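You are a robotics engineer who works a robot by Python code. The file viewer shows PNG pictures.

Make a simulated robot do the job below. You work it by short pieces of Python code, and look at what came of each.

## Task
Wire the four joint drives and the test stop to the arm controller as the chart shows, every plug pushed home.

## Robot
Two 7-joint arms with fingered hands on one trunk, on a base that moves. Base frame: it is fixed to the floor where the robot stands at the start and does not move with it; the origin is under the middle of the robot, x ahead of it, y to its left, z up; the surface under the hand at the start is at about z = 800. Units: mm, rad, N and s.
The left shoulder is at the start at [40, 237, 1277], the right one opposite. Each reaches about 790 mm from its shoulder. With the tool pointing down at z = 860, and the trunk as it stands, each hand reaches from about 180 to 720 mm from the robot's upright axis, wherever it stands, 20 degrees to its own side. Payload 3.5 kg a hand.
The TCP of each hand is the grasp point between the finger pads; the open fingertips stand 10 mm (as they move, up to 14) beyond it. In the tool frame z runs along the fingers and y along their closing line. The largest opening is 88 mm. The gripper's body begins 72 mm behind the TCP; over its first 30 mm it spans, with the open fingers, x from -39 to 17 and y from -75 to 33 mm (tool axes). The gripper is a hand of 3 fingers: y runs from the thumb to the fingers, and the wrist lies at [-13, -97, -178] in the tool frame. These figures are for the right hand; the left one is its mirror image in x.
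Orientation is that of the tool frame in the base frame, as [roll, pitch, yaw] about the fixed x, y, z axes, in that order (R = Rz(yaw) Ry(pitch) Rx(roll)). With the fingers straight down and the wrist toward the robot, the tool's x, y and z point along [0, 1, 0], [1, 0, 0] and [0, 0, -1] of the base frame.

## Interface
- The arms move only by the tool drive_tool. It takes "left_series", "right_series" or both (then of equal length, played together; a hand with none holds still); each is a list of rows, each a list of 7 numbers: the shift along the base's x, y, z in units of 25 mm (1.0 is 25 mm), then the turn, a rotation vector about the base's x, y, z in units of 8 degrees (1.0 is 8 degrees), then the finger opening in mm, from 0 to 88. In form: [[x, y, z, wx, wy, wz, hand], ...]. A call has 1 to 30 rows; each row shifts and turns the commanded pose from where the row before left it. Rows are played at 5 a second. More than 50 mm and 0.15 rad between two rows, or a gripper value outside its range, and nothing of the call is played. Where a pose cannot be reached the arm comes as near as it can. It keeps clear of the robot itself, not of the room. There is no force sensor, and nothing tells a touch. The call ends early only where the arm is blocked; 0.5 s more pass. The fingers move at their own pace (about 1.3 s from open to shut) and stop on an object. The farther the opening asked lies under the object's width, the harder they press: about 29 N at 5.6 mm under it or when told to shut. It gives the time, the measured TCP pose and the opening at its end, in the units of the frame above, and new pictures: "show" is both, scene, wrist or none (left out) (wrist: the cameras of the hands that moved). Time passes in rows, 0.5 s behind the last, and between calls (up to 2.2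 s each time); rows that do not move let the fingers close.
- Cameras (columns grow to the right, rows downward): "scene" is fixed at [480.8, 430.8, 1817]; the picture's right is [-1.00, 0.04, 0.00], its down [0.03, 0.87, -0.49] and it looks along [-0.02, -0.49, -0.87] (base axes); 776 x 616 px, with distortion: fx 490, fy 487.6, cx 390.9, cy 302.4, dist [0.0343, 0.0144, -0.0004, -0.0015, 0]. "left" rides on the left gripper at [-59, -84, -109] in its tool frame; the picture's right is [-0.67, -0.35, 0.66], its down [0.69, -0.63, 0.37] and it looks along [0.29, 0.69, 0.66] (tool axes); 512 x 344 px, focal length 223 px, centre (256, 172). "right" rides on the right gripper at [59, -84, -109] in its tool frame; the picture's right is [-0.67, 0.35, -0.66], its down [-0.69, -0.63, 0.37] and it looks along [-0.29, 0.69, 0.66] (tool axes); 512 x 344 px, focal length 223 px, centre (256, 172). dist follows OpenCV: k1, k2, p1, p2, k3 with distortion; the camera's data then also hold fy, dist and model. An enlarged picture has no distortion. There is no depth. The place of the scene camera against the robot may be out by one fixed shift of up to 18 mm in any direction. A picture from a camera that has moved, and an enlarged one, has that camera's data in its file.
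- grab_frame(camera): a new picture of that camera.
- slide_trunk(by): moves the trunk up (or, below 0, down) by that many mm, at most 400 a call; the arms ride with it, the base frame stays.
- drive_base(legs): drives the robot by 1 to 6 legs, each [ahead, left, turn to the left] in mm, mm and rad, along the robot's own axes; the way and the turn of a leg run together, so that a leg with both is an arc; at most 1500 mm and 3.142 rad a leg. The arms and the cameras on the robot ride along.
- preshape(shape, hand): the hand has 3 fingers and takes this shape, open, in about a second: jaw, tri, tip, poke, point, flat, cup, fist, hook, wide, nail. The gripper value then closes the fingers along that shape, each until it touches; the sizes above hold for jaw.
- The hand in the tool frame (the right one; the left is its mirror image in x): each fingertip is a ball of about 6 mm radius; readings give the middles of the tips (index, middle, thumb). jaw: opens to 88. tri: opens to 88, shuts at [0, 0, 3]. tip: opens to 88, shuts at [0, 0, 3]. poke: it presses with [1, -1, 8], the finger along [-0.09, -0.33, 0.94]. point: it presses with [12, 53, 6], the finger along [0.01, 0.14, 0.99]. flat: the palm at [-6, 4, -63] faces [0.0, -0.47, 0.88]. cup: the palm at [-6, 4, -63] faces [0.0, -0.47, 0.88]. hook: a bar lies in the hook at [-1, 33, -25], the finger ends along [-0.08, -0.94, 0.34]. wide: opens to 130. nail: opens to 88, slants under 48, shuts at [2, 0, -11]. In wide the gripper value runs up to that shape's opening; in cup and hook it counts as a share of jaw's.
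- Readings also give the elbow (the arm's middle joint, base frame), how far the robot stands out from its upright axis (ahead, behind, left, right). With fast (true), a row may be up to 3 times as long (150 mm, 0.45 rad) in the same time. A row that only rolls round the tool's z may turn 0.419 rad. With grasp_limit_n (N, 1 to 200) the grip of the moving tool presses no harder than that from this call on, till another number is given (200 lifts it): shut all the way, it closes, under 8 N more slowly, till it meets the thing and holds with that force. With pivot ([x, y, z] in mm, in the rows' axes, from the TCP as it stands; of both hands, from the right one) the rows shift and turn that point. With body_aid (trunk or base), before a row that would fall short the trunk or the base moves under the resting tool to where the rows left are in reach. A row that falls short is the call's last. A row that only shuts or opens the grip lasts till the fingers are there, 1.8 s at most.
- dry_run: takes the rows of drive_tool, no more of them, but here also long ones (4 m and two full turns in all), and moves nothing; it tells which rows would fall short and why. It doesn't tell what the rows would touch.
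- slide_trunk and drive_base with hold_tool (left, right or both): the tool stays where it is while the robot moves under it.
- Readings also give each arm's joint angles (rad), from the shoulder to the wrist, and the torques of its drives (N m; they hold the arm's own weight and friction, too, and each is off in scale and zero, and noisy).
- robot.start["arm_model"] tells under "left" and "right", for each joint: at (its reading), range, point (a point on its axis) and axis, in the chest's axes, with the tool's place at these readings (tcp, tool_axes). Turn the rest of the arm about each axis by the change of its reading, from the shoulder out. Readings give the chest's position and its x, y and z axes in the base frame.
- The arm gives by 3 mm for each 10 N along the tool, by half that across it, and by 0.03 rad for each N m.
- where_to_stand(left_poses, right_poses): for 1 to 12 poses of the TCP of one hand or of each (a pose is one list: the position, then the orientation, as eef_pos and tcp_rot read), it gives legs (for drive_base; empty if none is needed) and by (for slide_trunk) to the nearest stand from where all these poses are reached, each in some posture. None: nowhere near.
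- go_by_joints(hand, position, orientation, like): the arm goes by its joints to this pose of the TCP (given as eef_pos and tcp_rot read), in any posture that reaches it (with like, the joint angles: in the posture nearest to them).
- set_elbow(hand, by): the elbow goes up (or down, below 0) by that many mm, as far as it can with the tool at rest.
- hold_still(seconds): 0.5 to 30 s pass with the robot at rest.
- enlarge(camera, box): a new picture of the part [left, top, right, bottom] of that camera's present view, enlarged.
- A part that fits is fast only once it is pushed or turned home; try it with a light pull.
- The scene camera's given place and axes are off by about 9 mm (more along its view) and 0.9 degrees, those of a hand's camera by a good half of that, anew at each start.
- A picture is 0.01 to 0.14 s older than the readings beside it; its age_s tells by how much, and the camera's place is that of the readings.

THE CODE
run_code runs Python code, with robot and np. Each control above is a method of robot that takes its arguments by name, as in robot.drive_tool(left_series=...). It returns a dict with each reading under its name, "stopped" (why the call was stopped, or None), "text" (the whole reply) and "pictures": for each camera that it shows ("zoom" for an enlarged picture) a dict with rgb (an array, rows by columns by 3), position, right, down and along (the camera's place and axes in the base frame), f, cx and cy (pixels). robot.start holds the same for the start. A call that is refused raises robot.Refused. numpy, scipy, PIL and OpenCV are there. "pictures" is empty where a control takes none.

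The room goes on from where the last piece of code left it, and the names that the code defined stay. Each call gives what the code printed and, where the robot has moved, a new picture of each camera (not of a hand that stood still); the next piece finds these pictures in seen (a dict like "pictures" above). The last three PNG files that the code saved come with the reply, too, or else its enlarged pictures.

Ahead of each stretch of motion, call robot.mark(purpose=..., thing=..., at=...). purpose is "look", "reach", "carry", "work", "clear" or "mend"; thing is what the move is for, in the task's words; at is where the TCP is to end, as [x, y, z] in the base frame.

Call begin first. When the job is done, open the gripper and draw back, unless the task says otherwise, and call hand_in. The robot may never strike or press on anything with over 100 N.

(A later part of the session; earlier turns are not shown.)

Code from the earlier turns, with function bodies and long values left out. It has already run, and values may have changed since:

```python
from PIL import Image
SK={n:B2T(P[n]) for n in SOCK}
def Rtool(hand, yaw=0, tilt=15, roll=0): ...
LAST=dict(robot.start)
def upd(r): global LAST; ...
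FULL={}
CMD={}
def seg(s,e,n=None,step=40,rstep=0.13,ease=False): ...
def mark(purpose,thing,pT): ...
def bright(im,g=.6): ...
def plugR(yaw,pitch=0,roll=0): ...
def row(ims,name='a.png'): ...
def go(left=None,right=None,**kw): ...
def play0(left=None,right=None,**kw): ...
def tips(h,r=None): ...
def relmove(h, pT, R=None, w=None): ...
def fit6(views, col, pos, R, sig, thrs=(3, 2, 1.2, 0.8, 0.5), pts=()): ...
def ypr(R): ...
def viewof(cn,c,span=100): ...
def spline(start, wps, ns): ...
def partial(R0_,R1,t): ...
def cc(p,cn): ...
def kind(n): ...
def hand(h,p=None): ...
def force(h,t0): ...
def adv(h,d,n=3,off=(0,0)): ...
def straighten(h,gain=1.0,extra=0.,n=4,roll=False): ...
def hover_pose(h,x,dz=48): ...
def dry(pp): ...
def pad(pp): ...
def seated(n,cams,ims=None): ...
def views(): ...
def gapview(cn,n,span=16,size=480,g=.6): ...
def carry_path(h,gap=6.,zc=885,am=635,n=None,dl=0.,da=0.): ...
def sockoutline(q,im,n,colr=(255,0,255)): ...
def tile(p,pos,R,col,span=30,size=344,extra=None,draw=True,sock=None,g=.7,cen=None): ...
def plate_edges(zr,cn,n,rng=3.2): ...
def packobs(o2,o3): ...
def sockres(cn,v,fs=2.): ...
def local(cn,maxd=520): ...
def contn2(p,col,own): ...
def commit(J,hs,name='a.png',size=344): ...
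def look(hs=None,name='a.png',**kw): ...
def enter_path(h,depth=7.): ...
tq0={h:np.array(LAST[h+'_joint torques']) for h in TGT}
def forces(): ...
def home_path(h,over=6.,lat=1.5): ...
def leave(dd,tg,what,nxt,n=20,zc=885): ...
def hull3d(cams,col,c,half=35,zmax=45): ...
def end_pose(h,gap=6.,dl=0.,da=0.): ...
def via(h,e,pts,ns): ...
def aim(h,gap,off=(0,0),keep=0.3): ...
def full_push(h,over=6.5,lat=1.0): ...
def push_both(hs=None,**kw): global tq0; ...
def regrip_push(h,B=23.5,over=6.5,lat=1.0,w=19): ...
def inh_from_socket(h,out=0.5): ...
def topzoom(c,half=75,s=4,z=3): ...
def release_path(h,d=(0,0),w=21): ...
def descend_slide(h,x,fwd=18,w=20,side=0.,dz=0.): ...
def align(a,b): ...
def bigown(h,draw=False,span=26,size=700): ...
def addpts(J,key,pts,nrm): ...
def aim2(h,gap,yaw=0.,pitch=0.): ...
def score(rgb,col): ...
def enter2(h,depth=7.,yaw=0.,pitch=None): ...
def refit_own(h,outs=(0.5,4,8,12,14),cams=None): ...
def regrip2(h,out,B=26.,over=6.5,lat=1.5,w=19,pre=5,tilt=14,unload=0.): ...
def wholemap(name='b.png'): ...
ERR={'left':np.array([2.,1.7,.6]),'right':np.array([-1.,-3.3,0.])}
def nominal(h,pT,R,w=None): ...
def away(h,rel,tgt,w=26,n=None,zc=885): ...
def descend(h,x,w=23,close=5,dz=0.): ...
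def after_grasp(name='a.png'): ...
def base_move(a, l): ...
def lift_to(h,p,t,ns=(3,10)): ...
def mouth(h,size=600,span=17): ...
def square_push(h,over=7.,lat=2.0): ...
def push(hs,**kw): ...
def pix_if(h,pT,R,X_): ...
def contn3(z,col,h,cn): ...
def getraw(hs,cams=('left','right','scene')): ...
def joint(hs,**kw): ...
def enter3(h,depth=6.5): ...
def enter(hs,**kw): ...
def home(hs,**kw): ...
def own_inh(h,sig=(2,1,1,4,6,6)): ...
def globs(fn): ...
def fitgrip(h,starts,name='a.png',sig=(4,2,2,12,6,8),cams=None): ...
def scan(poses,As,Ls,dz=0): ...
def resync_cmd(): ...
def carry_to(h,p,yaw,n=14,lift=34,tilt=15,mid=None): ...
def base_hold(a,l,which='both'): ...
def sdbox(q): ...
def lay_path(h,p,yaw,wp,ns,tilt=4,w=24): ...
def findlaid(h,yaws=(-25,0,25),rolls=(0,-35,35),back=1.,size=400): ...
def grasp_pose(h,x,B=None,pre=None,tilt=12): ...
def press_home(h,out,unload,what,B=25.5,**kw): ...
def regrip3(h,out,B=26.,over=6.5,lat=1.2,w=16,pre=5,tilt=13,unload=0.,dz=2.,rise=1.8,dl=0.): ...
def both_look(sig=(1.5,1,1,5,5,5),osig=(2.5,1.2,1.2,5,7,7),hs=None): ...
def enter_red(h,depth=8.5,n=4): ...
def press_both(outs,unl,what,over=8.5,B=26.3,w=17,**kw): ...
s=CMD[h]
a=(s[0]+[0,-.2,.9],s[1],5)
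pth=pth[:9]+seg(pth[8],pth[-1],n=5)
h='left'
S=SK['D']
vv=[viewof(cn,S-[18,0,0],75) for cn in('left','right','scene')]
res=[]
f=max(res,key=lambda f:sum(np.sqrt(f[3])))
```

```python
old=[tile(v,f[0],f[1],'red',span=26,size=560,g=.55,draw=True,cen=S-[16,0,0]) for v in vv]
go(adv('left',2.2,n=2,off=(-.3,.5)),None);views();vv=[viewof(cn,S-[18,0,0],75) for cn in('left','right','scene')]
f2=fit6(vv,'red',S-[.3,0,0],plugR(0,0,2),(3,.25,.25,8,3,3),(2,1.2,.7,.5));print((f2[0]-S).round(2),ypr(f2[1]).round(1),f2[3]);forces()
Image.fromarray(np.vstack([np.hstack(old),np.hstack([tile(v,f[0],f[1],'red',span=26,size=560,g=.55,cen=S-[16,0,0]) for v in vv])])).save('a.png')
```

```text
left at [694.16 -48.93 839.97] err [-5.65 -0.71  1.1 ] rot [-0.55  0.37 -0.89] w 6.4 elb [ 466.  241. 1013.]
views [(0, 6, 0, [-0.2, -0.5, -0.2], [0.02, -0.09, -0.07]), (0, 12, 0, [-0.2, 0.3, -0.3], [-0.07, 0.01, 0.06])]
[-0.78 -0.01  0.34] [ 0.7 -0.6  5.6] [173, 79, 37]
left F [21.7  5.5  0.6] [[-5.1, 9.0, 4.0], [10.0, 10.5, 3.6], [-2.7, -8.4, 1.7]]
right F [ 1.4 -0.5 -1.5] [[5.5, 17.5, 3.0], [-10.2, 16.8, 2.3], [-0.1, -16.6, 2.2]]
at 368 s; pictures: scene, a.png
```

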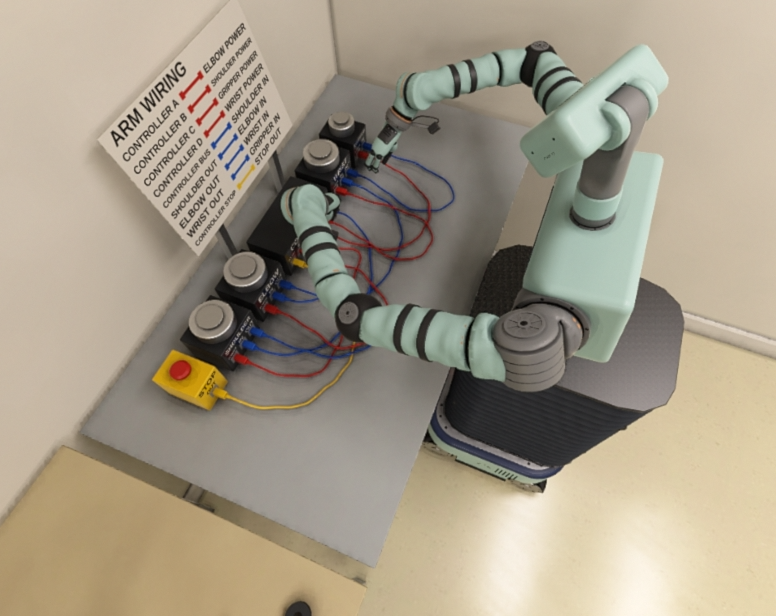

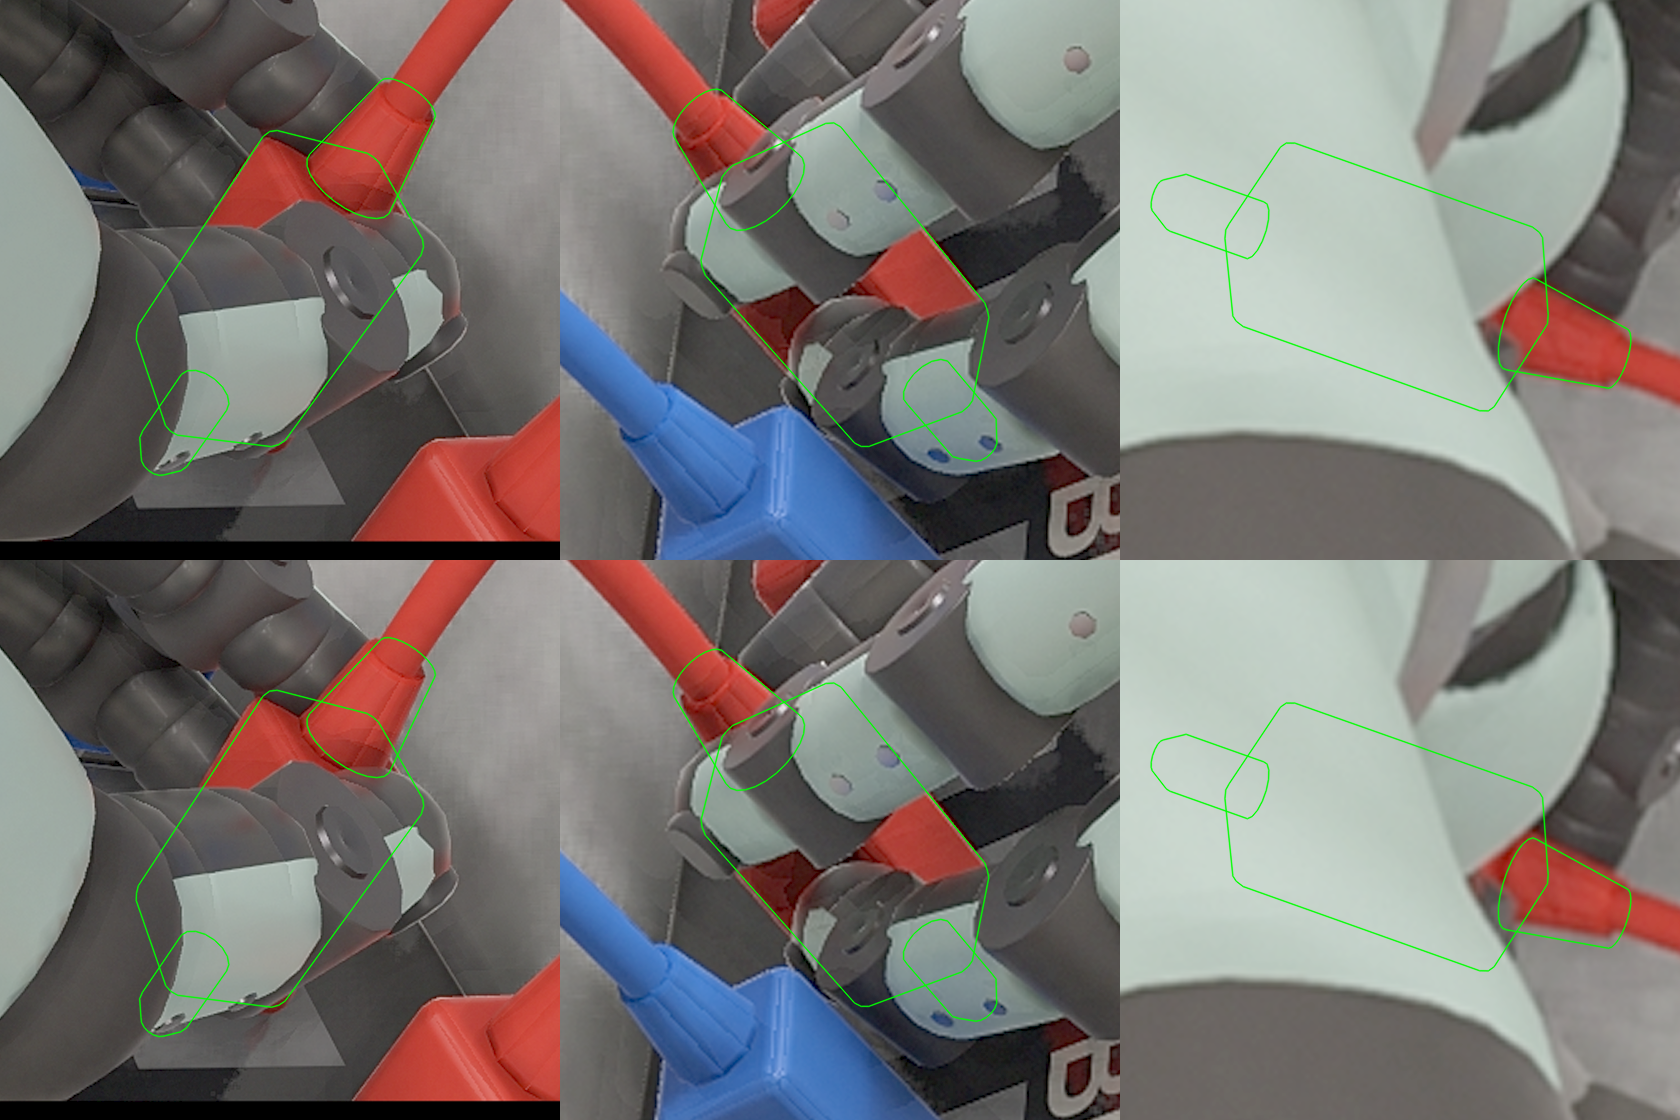

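```python
rel=release_path('left',(-8.5,-1.8),w=16);s=rel[-1];e=nominal('left',[655,186,892],Rtool('left',0,12),16)
pl_=rel+spline(s,[(s[0]+[-12,2,24],s[1],16),((s[0]+e[0])/2+[-12,0,16],partial(s[1],e[1],.55),16),e],[2,4,4])
if dry({'left':pl_}):
    mark('clear','red plug in D',pl_[5][0]);r=play0(pl_[:6],None)
    if not r['stopped']:
        mark('reach','blue plug in ELBOW IN',e[0]);go(pl_[6:],None);views();ims=[]
        for n,c in(('D',['scene']),('BUS',['scene']),('C',['scene']),('WR_P',['scene']),('D',['right']),('BUS',['right']),('C',['right']),('B',['right']),('B',['left']),('A',['left']),('C_STOP',['left']),('EL_OUT',['left']),('EL_IN',['left']),('EL_P',['left']),('SH_OUT',['left']),('WR_IN',['scene'])):
            try: print(c,end=' ');seated(n,c,ims)
            except Exception as ex: print(n,'not seen')
        ims+= [np.zeros_like(ims[0])]*(16-len(ims));Image.fromarray(np.vstack([np.hstack(ims[i*4:i*4+4]) for i in range(4)])).save('a.png')
```

```text
{'left': [37.4, 0.017, 16.0]} ['every row is in reach']
left at [649.75 186.68 891.61] err [-3.25  2.38  0.21] rot [-0.3  -0.37 -0.45] w 15.7 elb [ 389.  448. 1041.]
views [(0, 12, 0, [-0.4, -0.4, 0.2], [-0.03, -0.03, -0.0]), (0, 19, 0, [0.9, 1.0, -0.0], [-0.11, 0.1, -0.04])]
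['scene'] D front-sock [-0.2  -0.12  0.1 ] ypr [-0.9 -0.4  7.8] sd 0.23 [191]
['scene'] BUS front-sock [-1.36 -0.2   0.14] ypr [1.2 0.8 0.9] sd 0.25 [170]
['scene'] C front-sock [-0.03 -0.18  0.13] ypr [-0.2 -0.1  4. ] sd 0.24 [194]
['scene'] WR_P front-sock [-0.22 -0.15  0.14] ypr [-0.1 -0.1  4.9] sd 0.23 [191]
['right'] D front-sock [-0.13  0.02  0.24] ypr [-0.6 -0.5  6. ] sd 0.25 [236]
['right'] BUS front-sock [-0.84 -0.23  0.03] ypr [ 1.8 -2.5  1.5] sd 0.31 [264]
['right'] C front-sock [-0.07  0.07  0.34] ypr [ 0.4 -0.3  1.2] sd 0.25 [195]
['right'] B front-sock [-0.8   0.04  0.27] ypr [ 1.  -1.6 -4.9] sd 0.26 [176]
['left'] B front-sock [-1.26  0.09 -0.06] ypr [-0.9 -0.8 -4.8] sd 0.3 [135]
['left'] A front-sock [-0.9   0.    0.07] ypr [-1.1 -1.3 -0.1] sd 0.34 [121]
['left'] C_STOP front-sock [-0.76 -0.   -0.  ] ypr [-1.  -1.2  1.8] sd 0.91 [15]
['left'] EL_OUT front-sock [-0.87 -0.33  0.35] ypr [0.  0.4 2. ] sd 0.46 [174]
['left'] EL_IN front-sock [-1.85 -0.02  0.27] ypr [ 3.4 -1.2  3.8] sd 0.31 [348]
['left'] EL_P front-sock [-0.54  0.12  0.39] ypr [ 1.5 -3.1  9. ] sd 0.35 [418]
['left'] SH_OUT front-sock [-0.2  0.   0. ] ypr [0. 0. 0.] sd 3.0 []
['scene'] WR_IN front-sock [-0.37 -0.1   0.09] ypr [-0.7  0.2  1.4] sd 0.25 [167]
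at 374 s; pictures: scene, left, a.png
```

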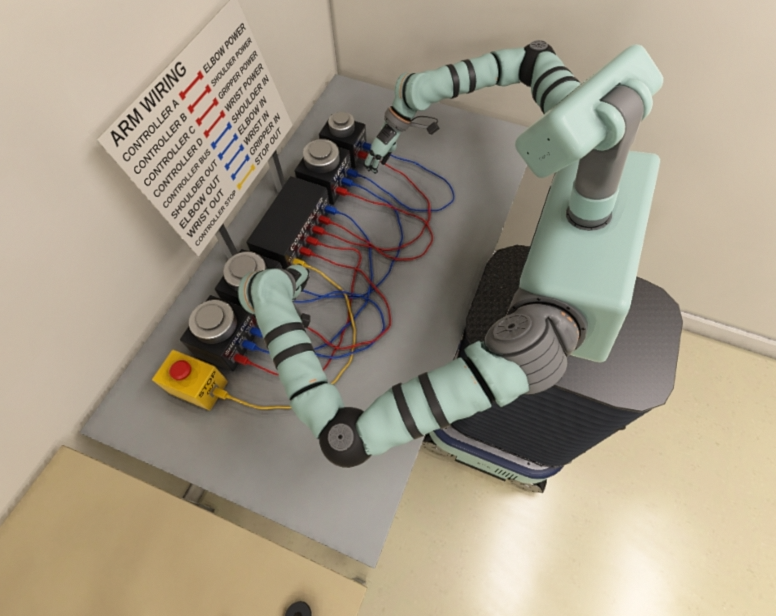

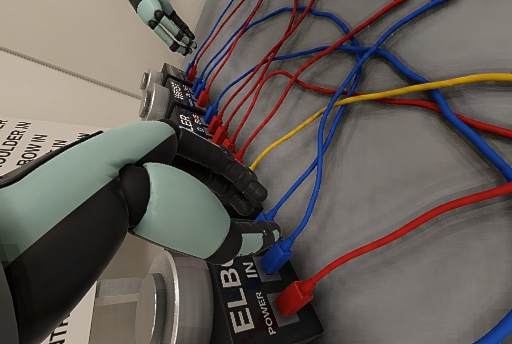

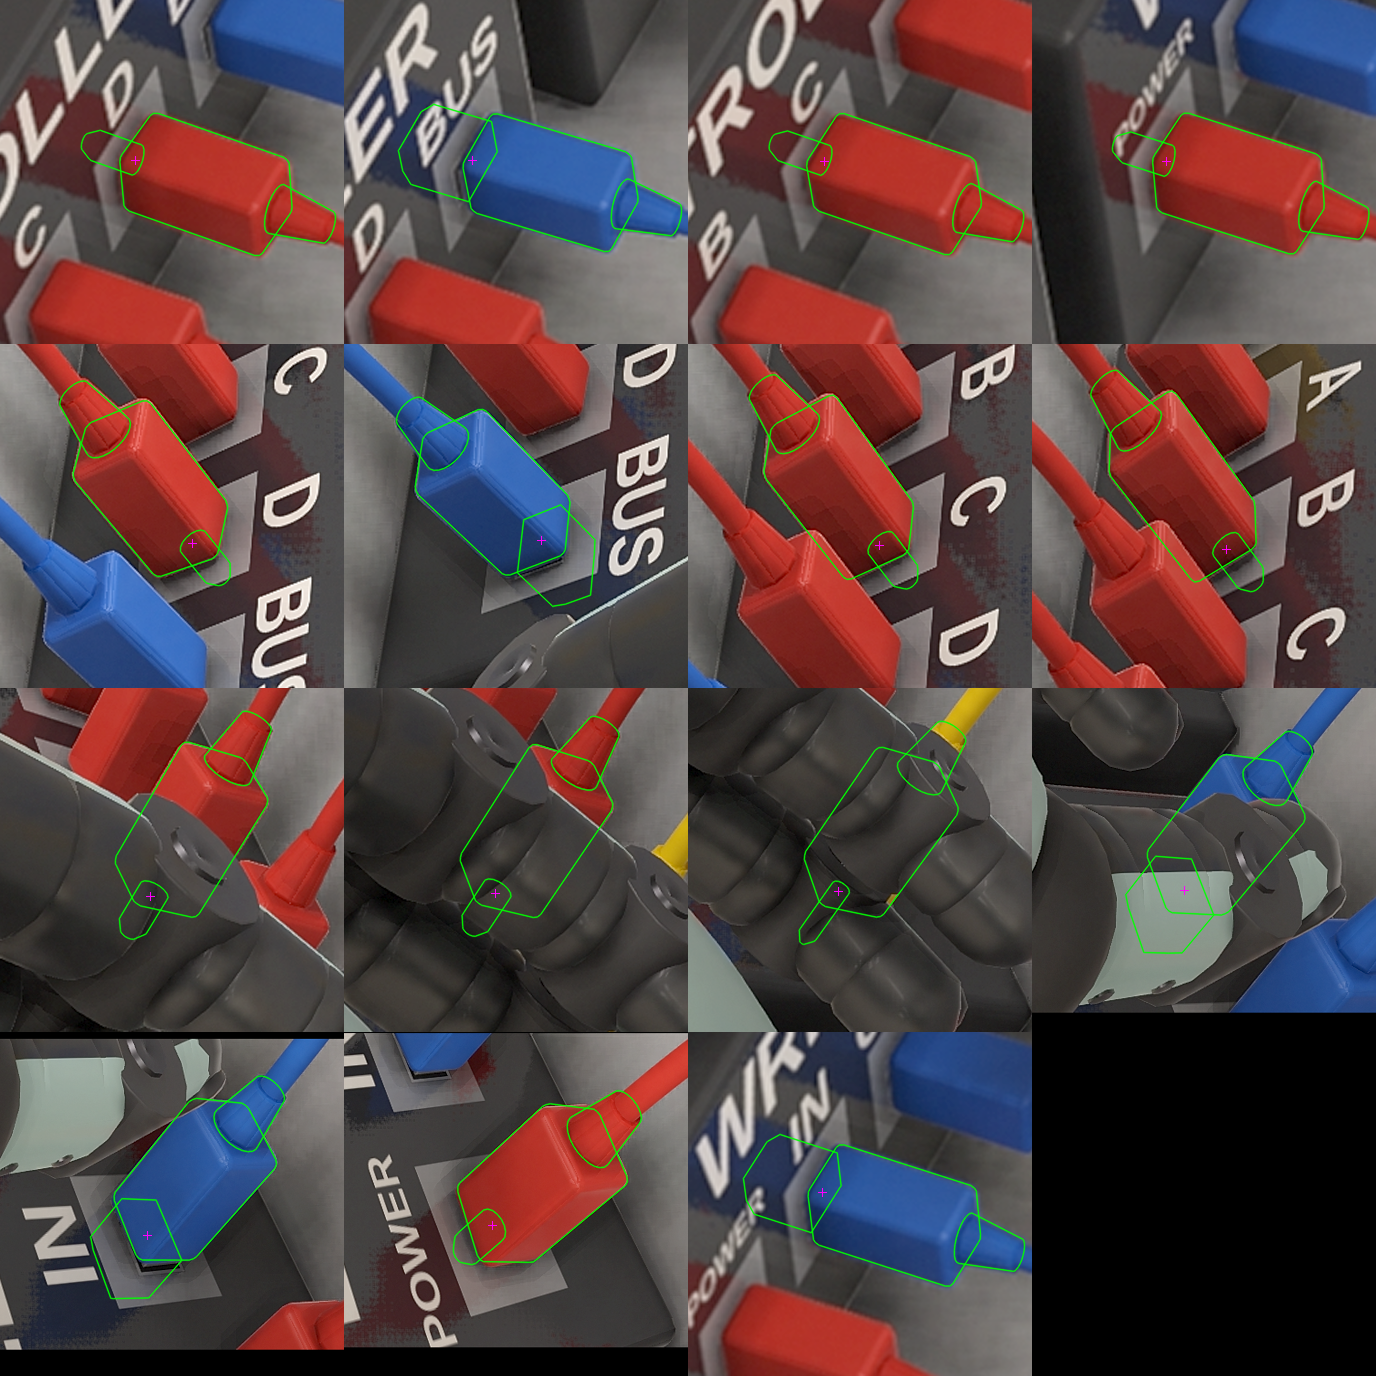

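```python
mark('mend','plugs that backed out: ELBOW IN and BUS',SK['EL_IN']-[33,0,-3])
for h in('left','right'):
    r=upd(robot.preshape(shape='tip',hand=h));print(h,r['stopped'],r[h+'_gripper_width'],r[h+'_fingertips'],r[h+'_shape']);CMD[h]=(CMD[h][0],CMD[h][1],88.)
views();resync_cmd()
Image.fromarray(np.hstack([bright(FULL[c]['rgb'],.7) for c in('left','right')])).save('a.png')
```

```text
left None 78.8 [[-1.3, 47.9, 1.9], [8.5, -2.8, -35.7], [-0.3, -48.6, 1.7]] tip
right None 80.8 [[0.6, 46.4, 3.2], [-8.1, -1.5, -38.1], [-1.1, -49.0, 1.8]] tip
views [(0, 14, 0, [-0.4, -0.4, 0.2], [-0.01, -0.03, -0.0]), (0, 19, 0, [0.9, 1.1, 0.0], [-0.1, 0.1, -0.04])]
at 376 s; pictures: scene, right, left, a.png
```

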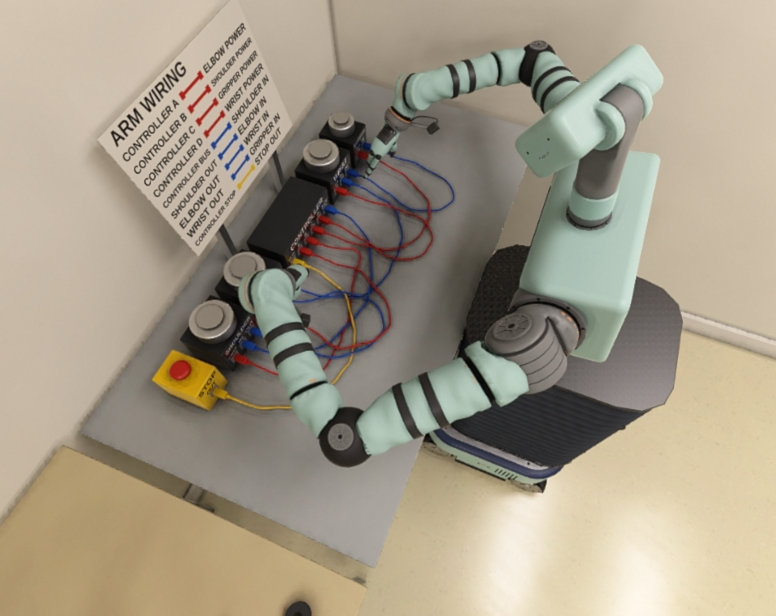

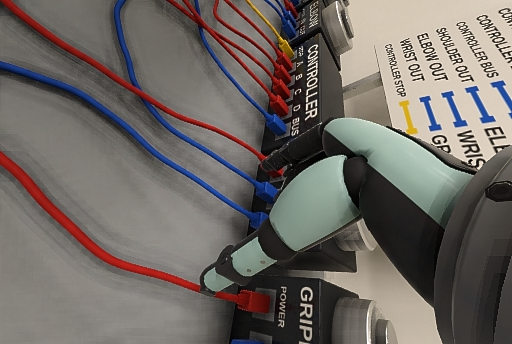

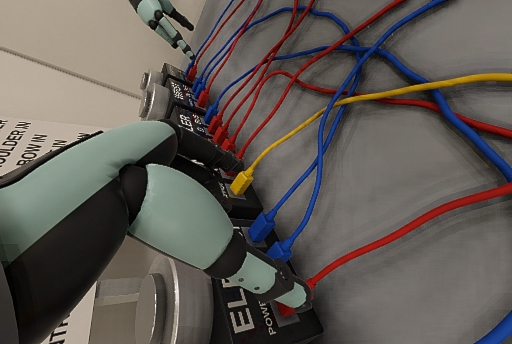

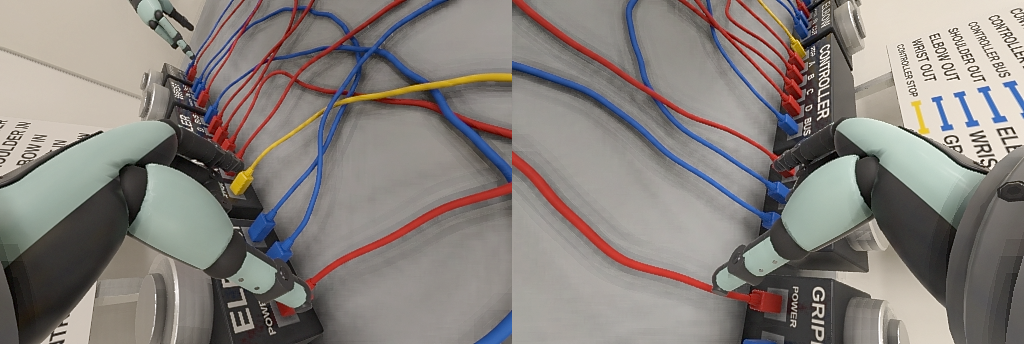

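```python
TGT={'left':'EL_IN','right':'BUS'};COL='blue';OUT={'left':1.8,'right':1.0};YAW={'left':3.2,'right':1.5}
def boot_pose(h,n,out,yaw,dz=0.):
    return SK[n]+[-out-35.5,-np.sin(np.radians(yaw))*33,2.6+dz],Rtool(h,0,12)
pp={}
for h in TGT:
    s=CMD[h];e=relmove(h,*boot_pose(h,TGT[h],OUT[h],YAW[h],24),15);m=(s[0]+e[0])/2;m[2]=max(m[2],876)
    pp[h]=[(q[0],q[1],15) for q in spline(s,[(m,partial(s[1],e[1],.6),15),e],[5,4])]
pp['left']=[(CMD['left'][0],CMD['left'][1],15)]*3+[(q[0],q[1],15) for q in seg(CMD['left'],pp['left'][-1],n=6)]
if dry(pp):
    go(pp['left'],pp['right']);views()
    for h in TGT: print(h,LAST[h+'_fingertips'],(tips(h)[[0,2]]-SK[TGT[h]]).round(1).tolist())
    ims=[]
    for h in TGT: seated(TGT[h],[h],ims)
    row(ims)
```

```text
{'left': [7.2, 0.003, 9.0], 'right': [21.5, 0.046, 9.0]} ['every row is in reach']
left at [685.04 182.69 862.06] err [5.65 0.3  0.01] rot [-0.26 -0.43 -0.04] w 12.6 elb [ 405.  422. 1021.]
right at [680.28 -83.1  862.56] err [-1.98 -1.39 -0.09] rot [ 0.88 -0.06 -1.11] w 14.5 elb [ 436. -370. 1034.]
views [(0, 11, 0, [-0.1, 1.0, -0.3], [-0.1, 0.06, 0.07]), (0, 14, 0, [1.0, 0.6, 0.4], [-0.08, 0.15, 0.03])]
left [[-0.7, 13.1, 2.8], [6.8, -3.3, -39.5], [-0.8, -14.5, 3.3]] [[-32.8, -15.3, 23.0], [-33.0, 12.3, 22.6]]
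right [[0.1, 13.2, 3.0], [-7.4, -2.9, -40.3], [-0.2, -13.6, 3.3]] [[-35.5, 14.5, 24.2], [-35.1, -12.3, 24.0]]
EL_IN front-sock [-1.93 -0.02  0.13] ypr [ 3.  -0.3  2.3] sd 0.28 [300]
BUS front-sock [-0.96 -0.41 -0.22] ypr [ 2.8 -1.6 -2.7] sd 0.28 [245]
at 379 s; pictures: scene, right, left, a.png
```

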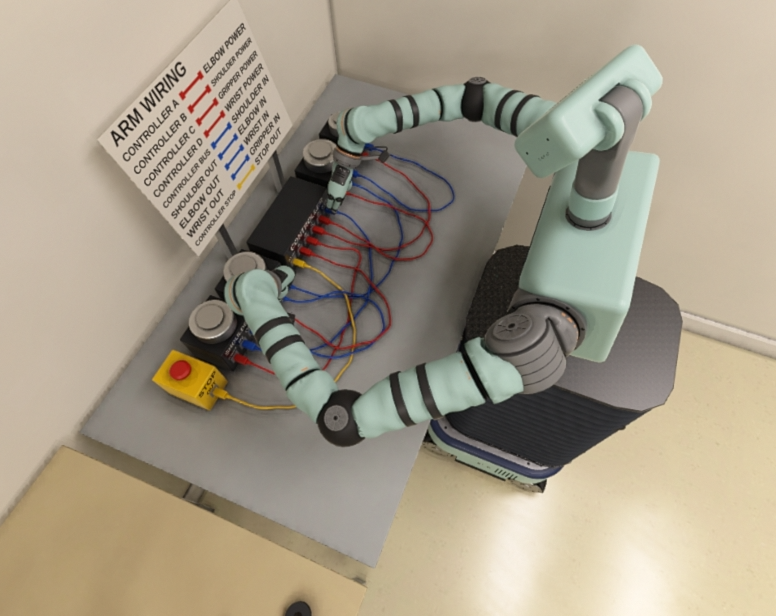

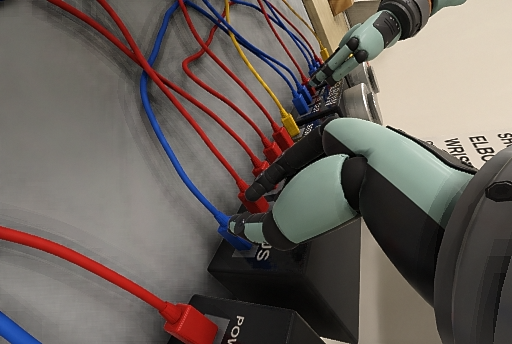

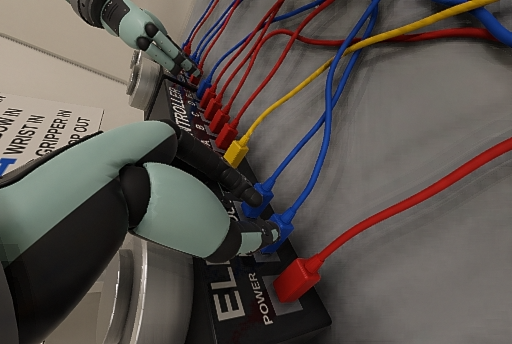

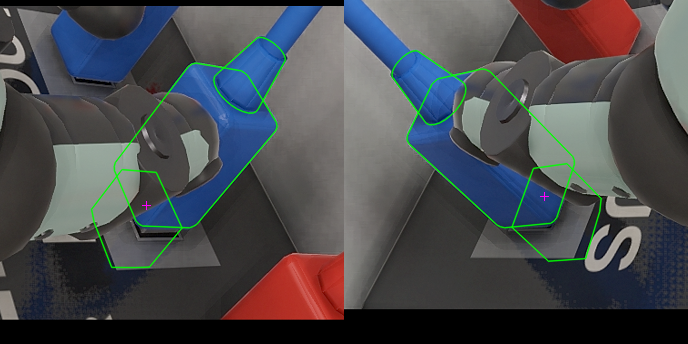

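```python
def pinch_press(h,n,out,yaw,over=6.5,extra=0.,w0=15,nd=3):
    c=tips(h)[[0,2]].mean(0);s=CMD[h];t=SK[n]+[-out-35.6-extra,-np.sin(np.radians(yaw))*30,-.2];d=s[0]+t-c
    e=d+[3.6+extra+out+over,np.sin(np.radians(yaw))*30,.2];R=s[1]
    return spline(s,[(d+[0,0,12],R,w0),(d,R,w0)],[nd-1,2])+[(d,R,3),(d,R,3)]+seg((d,R,3),(e,R,3),n=5)
def press_report(hs):
    views();ims=[]
    for h in hs:
        n=TGT[h];o='left' if h=='right' else 'right';seated(n,[h],ims);print('   F',force(h,tq0[h])[0].round(1),'tips',(tips(h)[[0,2]]-SK[n]).round(1).tolist())
        v=viewof(o,SK[n]-[15,0,0],80)
        if v is not None: ims.append(tile(v,SK[n]-[.3,0,0],np.eye(3),kind(n)))
    row(ims)
tq0.update({h:np.array(LAST[h+'_joint torques']) for h in TGT})
pp={'left':pinch_press('left','EL_IN',1.9,3.,extra=1.5),'right':pinch_press('right','BUS',1.,2.5)}
if dry(pp):
    mark('work','ELBOW IN and BUS pressed home',SK['EL_IN']-[32,0,-3]);go(pp['left'],pp['right']);press_report(TGT)
```

```text
{'left': [6.8, 0.0, 11.0], 'right': [6.5, 0.0, 11.0]} ['every row is in reach']
left at [687.75 183.7  841.61] err [ 0.93 -0.16  2.38] rot [-0.6  -0.04 -0.47] w 5.3 elb [ 410.  412. 1014.]
right at [684.96 -84.93 836.18] err [-7.11 -2.1  -2.35] rot [ 0.87  0.06 -1.05] w 5.0 elb [ 436. -359. 1018.]
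views [(0, 4, 1, [-0.4, 0.2, -0.4], [-0.01, 0.16, 0.19]), (0, 9, 0, [2.0, 0.9, 0.8], [-0.07, 0.18, -0.01])]
EL_IN front-sock [-1.07  0.07 -0.02] ypr [1.  0.1 1. ] sd 0.38 [116]
   F [17.  -1.6 -3.6] tips [[-31.8, -8.3, 2.1], [-35.4, 5.8, 2.5]]
BUS front-sock [0.2  0.25 0.25] ypr [-3.2  3.  -0.1] sd 0.43 [87]
   F [11.6  1.4  4.1] tips [[-31.4, 6.2, -2.8], [-33.8, -5.9, -0.8]]
at 382 s; pictures: scene, right, left, a.png
```

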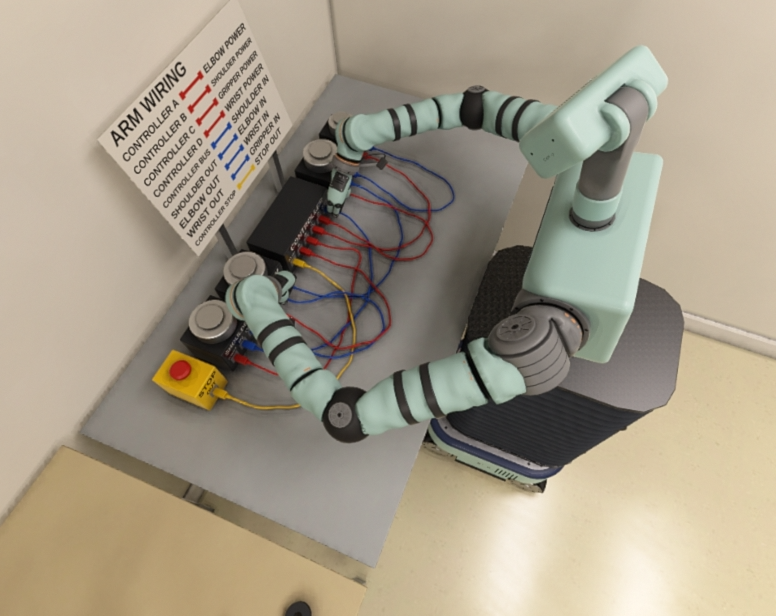

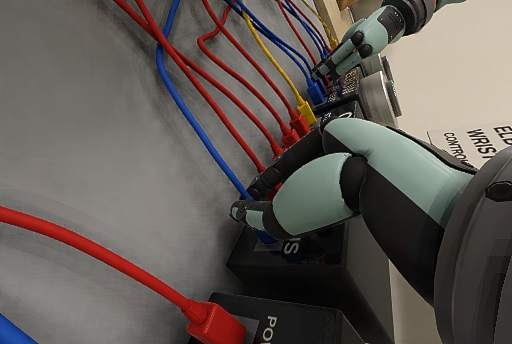

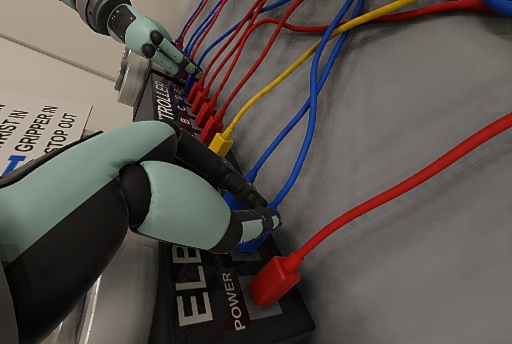

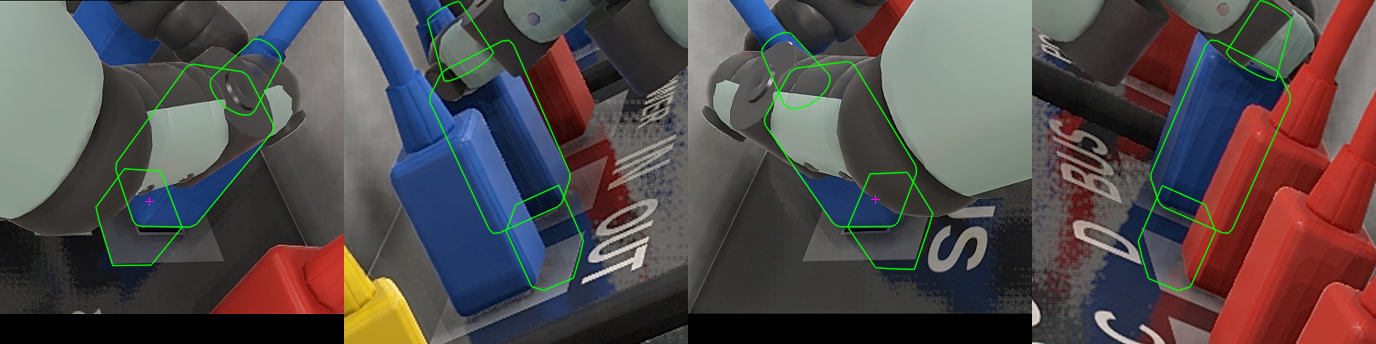

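```python
def fine(n,cams,size=480,span=26):
    S=SK[n];vv=[v for v in(viewof(cn,S-[15,0,0],75) for cn in cams) if v is not None];res=[]
    for o in(0.3,1.5):
        for ya,pi in((0,0),(3,2),(-3,-2)): res.append(fit6(vv,kind(n),S-[o,0,0],plugR(ya,pi,0),(3,.25,.25,3 if kind(n)=='blue' else 10,3,3),(2,1.2,.7,.5)))
    f=max(res,key=lambda f:sum(np.sqrt(f[3])));print(n,(f[0]-S).round(2),ypr(f[1]).round(1),f[3],'spread',np.ptp([q[0][0] for q in res]).round(2))
    tl=[tile(v,f[0],f[1],kind(n),span=span,size=size,g=.55,cen=S-[14,0,0]) for v in vv];return np.hstack(tl+[np.zeros_like(tl[0])]*(3-len(tl)))
Image.fromarray(np.vstack([fine(TGT[h],(h,'left' if h=='right' else 'right','scene')) for h in TGT])).save('a.png')
```

```text
EL_IN [-0.72  0.05 -0.14] [ 2.8 -2.  -0.6] [132, 100, 5] spread 0.02
BUS [-1.85  0.2   0.51] [-1.8  3.8  2.1] [82, 120, 16] spread 1.95
at 382 s; pictures: a.png
```

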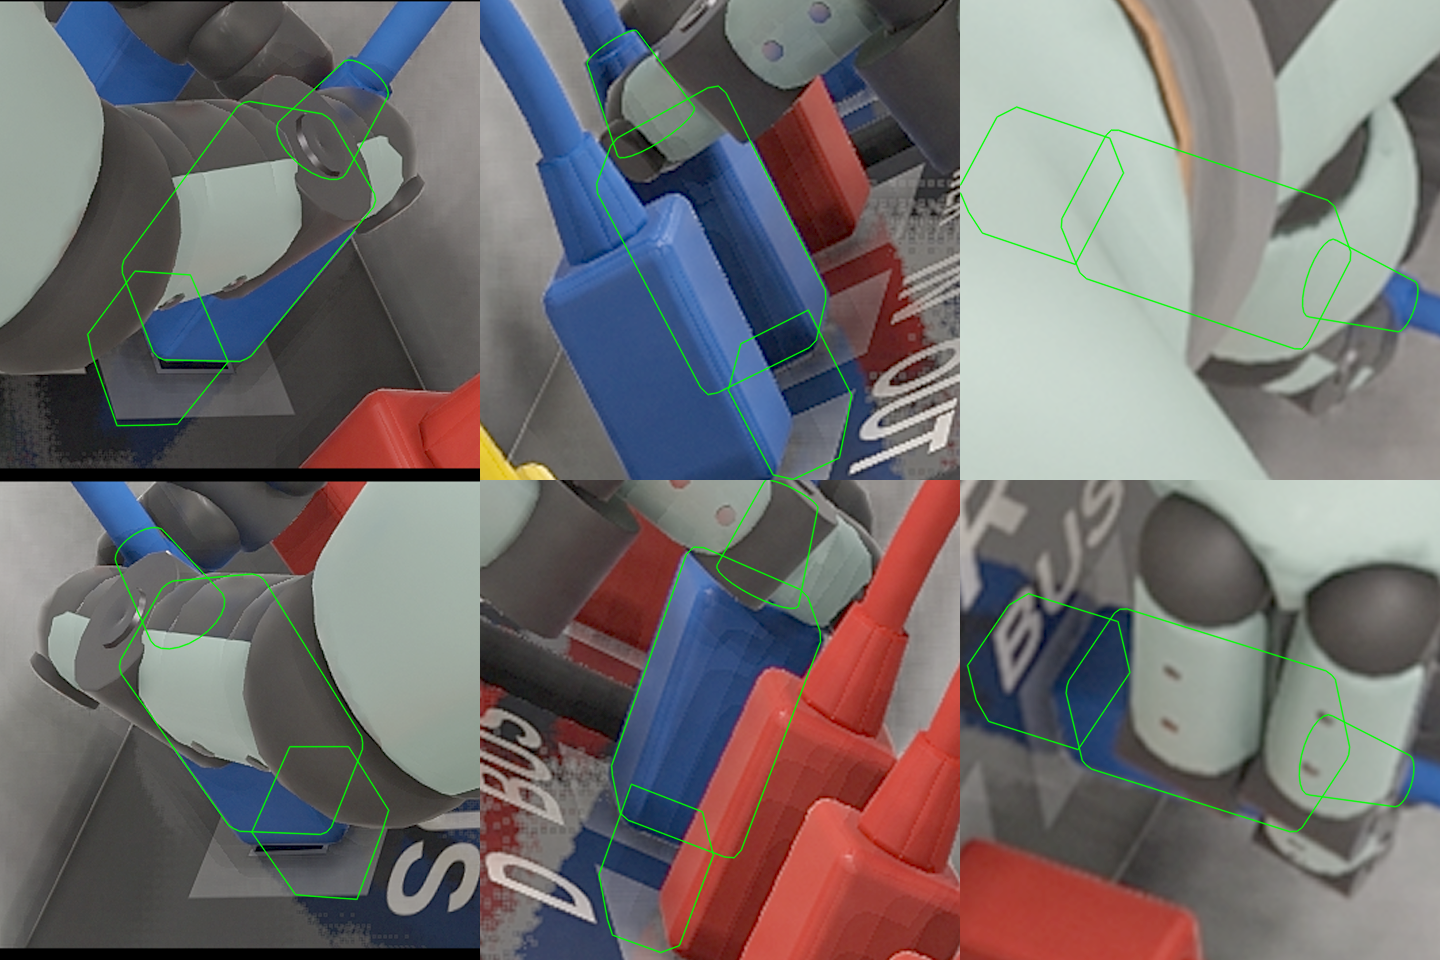

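```python
go(adv('left',1.2,n=2,off=(1.7,.7)),adv('right',1.5,n=2,off=(-1.3,-2.)));press_report(TGT)
Image.fromarray(np.vstack([fine(TGT[h],(h,'left' if h=='right' else 'right','scene')) for h in TGT])).save('b.png')
```

```text
left at [688.63 184.83 842.66] err [ 0.61 -0.74  2.73] rot [-0.7  -0.04 -0.61] w 5.6 elb [ 412.  408. 1012.]
right at [684.06 -83.3  836.35] err [-9.51  0.82 -0.17] rot [ 1.07 -0.13 -0.94] w 3.6 elb [ 437. -358. 1019.]
views [(0, 4, 0, [0.1, 0.4, -0.4], [-0.01, 0.4, 0.37]), (0, 6, 0, [1.4, 2.2, -0.4], [-0.25, 0.1, -0.02])]
EL_IN front-sock [-0.85  0.24 -0.13] ypr [ 0.4 -1.   1.7] sd 0.37 [118]
   F [19.3  0.3 -3.7] tips [[-31.3, -6.7, 2.4], [-33.1, 7.2, 3.2]]
BUS front-sock [0.14 0.13 0.16] ypr [-2.9  2.8 -0.4] sd 0.43 [89]
   F [13.4  0.   1.7] tips [[-31.4, 4.1, -1.9], [-33.4, -6.7, -1.0]]
EL_IN [-0.58  0.24 -0.13] [ 0.6 -1.2  1.3] [128, 105, 6] spread 0.04
BUS [ 0.75  0.22 -0.24] [-4.3  2.1  4.6] [88, 88, 8] spread 4.39
at 383 s; pictures: scene, a.png, b.png
```

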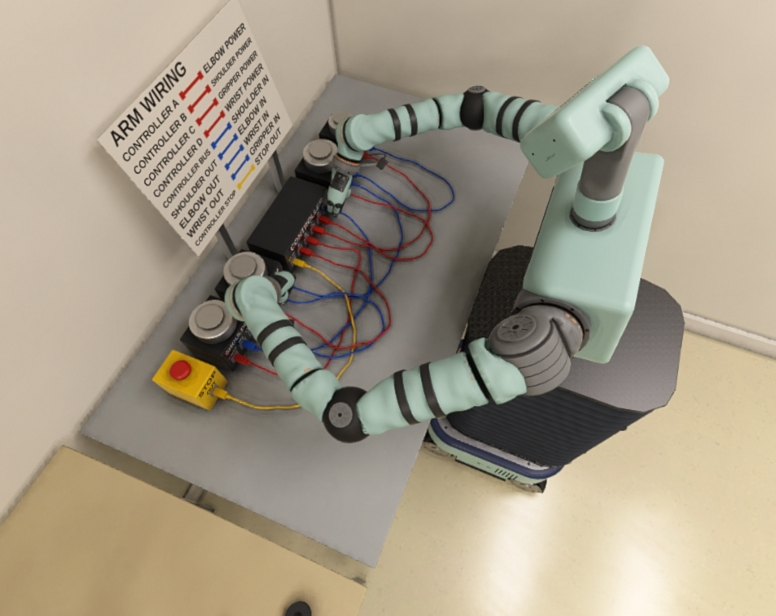

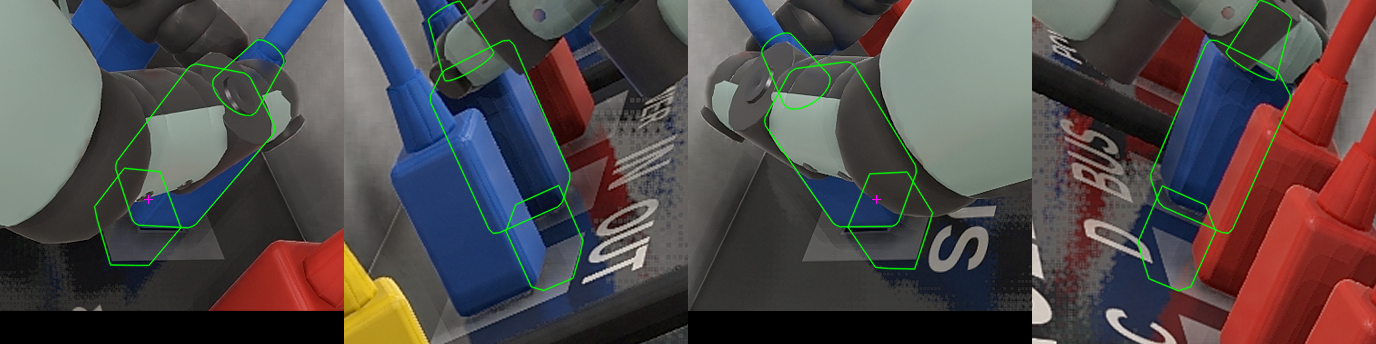

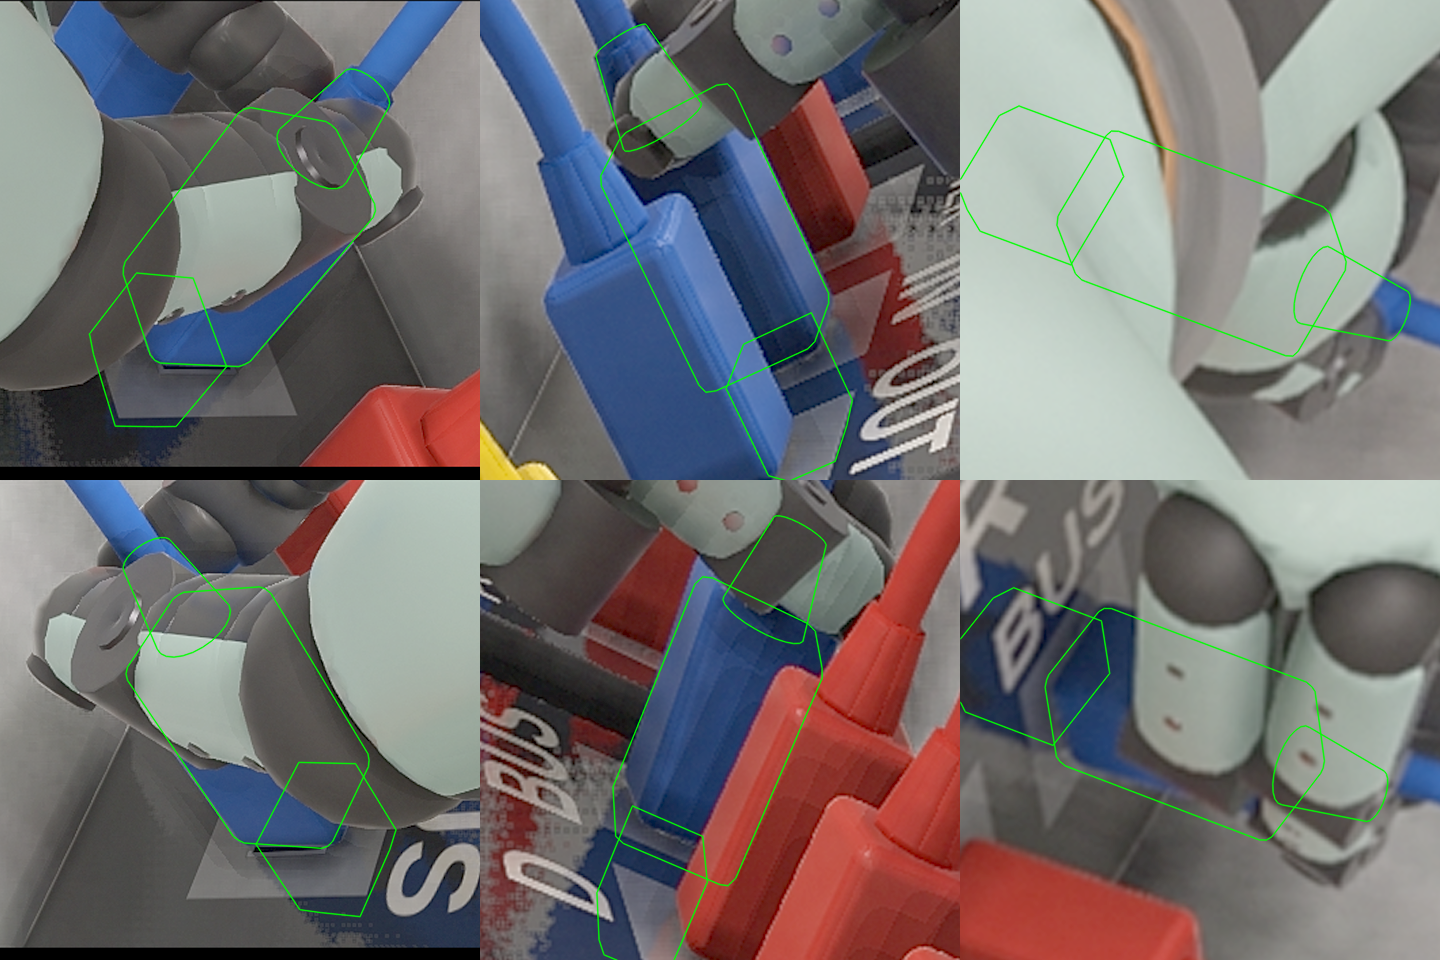

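```python
def pinch_release(h,unl=7.5):
    s=CMD[h];u=s[0]-[unl,0,0];return [((s[0]+u)/2,s[1],s[2]),(u,s[1],s[2]),(u-[1,0,0],s[1],15),(u-[1.5,0,0],s[1],15),(u+[-2.5,0,10],s[1],15),(u+[-3,0,24],s[1],15)]
rl=pinch_release('left',7.);rr=pinch_release('right',7.5)
ERR['left']=np.array([2.,1.5,.5]);ERR['right']=np.array([-1.5,-1.5,-.3])
s=rl[-1];e=(s[0]+[-52,50,22],Rtool('left',20,12)@hand('left')[1].T@CMD['left'][1],15);pl_=rl+spline(s,[(s[0]+[-16,10,14],partial(s[1],e[1],.2),15),e],[2,4])
s=rr[-1];e=(s[0]+[0,SK['B'][1]-SK['BUS'][1]+1,0],s[1],15);pr=rr+spline(s,[((s[0]+e[0])/2+[0,0,5],s[1],15),e],[3,3])
if dry({'left':pl_,'right':pr}):
    mark('clear','plugs in ELBOW IN and BUS',pl_[5][0]);r=play0(pl_[:6],pr[:6])
    if not r['stopped']:
        mark('reach','red plug in B',e[0]);go(pl_[6:],pr[6:]);views();ims=[]
        for n,c in(('B',['right']),('A',['left']),('BUS',['scene']),('EL_IN',['left']),('EL_OUT',['left'])):
            print(c,end=' ');seated(n,c,ims)
        row(ims);print((tips('right')[[0,2]]-SK['B']).round(1))
```

```text
{'left': [15.7, 0.09, 12.0], 'right': [17.4, 0.0, 12.0]} ['every row is in reach']
left at [633.66 236.99 884.06] err [ 7.65  1.42 -1.87] rot [-0.3  -0.35 -0.27] w 16.3 elb [ 341.  490. 1049.]
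right at [682.09  16.8  859.81] err [-0.98 -2.1  -0.72] rot [ 0.88 -0.01 -1.06] w 16.3 elb [ 466. -298. 1034.]
views [(0, 13, 0, [-0.6, 0.1, -0.3], [-0.1, -0.1, -0.04]), (0, 14, 1, [1.0, 0.8, -0.1], [-0.11, 0.13, 0.03])]
['right'] B front-sock [-0.91 -0.13  0.12] ypr [ 0.  -1.4 -9.3] sd 0.25 [316]
['left'] A front-sock [-0.23  0.11  0.1 ] ypr [ 0.9 -2.5 -4.1] sd 0.25 [253]
['scene'] BUS front-sock [-0.28 -0.11  0.07] ypr [ 1.2  1.3 -0.5] sd 0.3 [73]
['left'] EL_IN front-sock [-0.3   0.2  -0.07] ypr [ 1.  -2.3  1.1] sd 0.51 [91]
['left'] EL_OUT front-sock [-1.65 -0.13  0.41] ypr [-0.1  0.6  0.7] sd 0.62 [234]
[[-34.6  13.2  21.7]
 [-33.9 -15.2  23. ]]
at 387 s; pictures: scene, right, left, a.png
```

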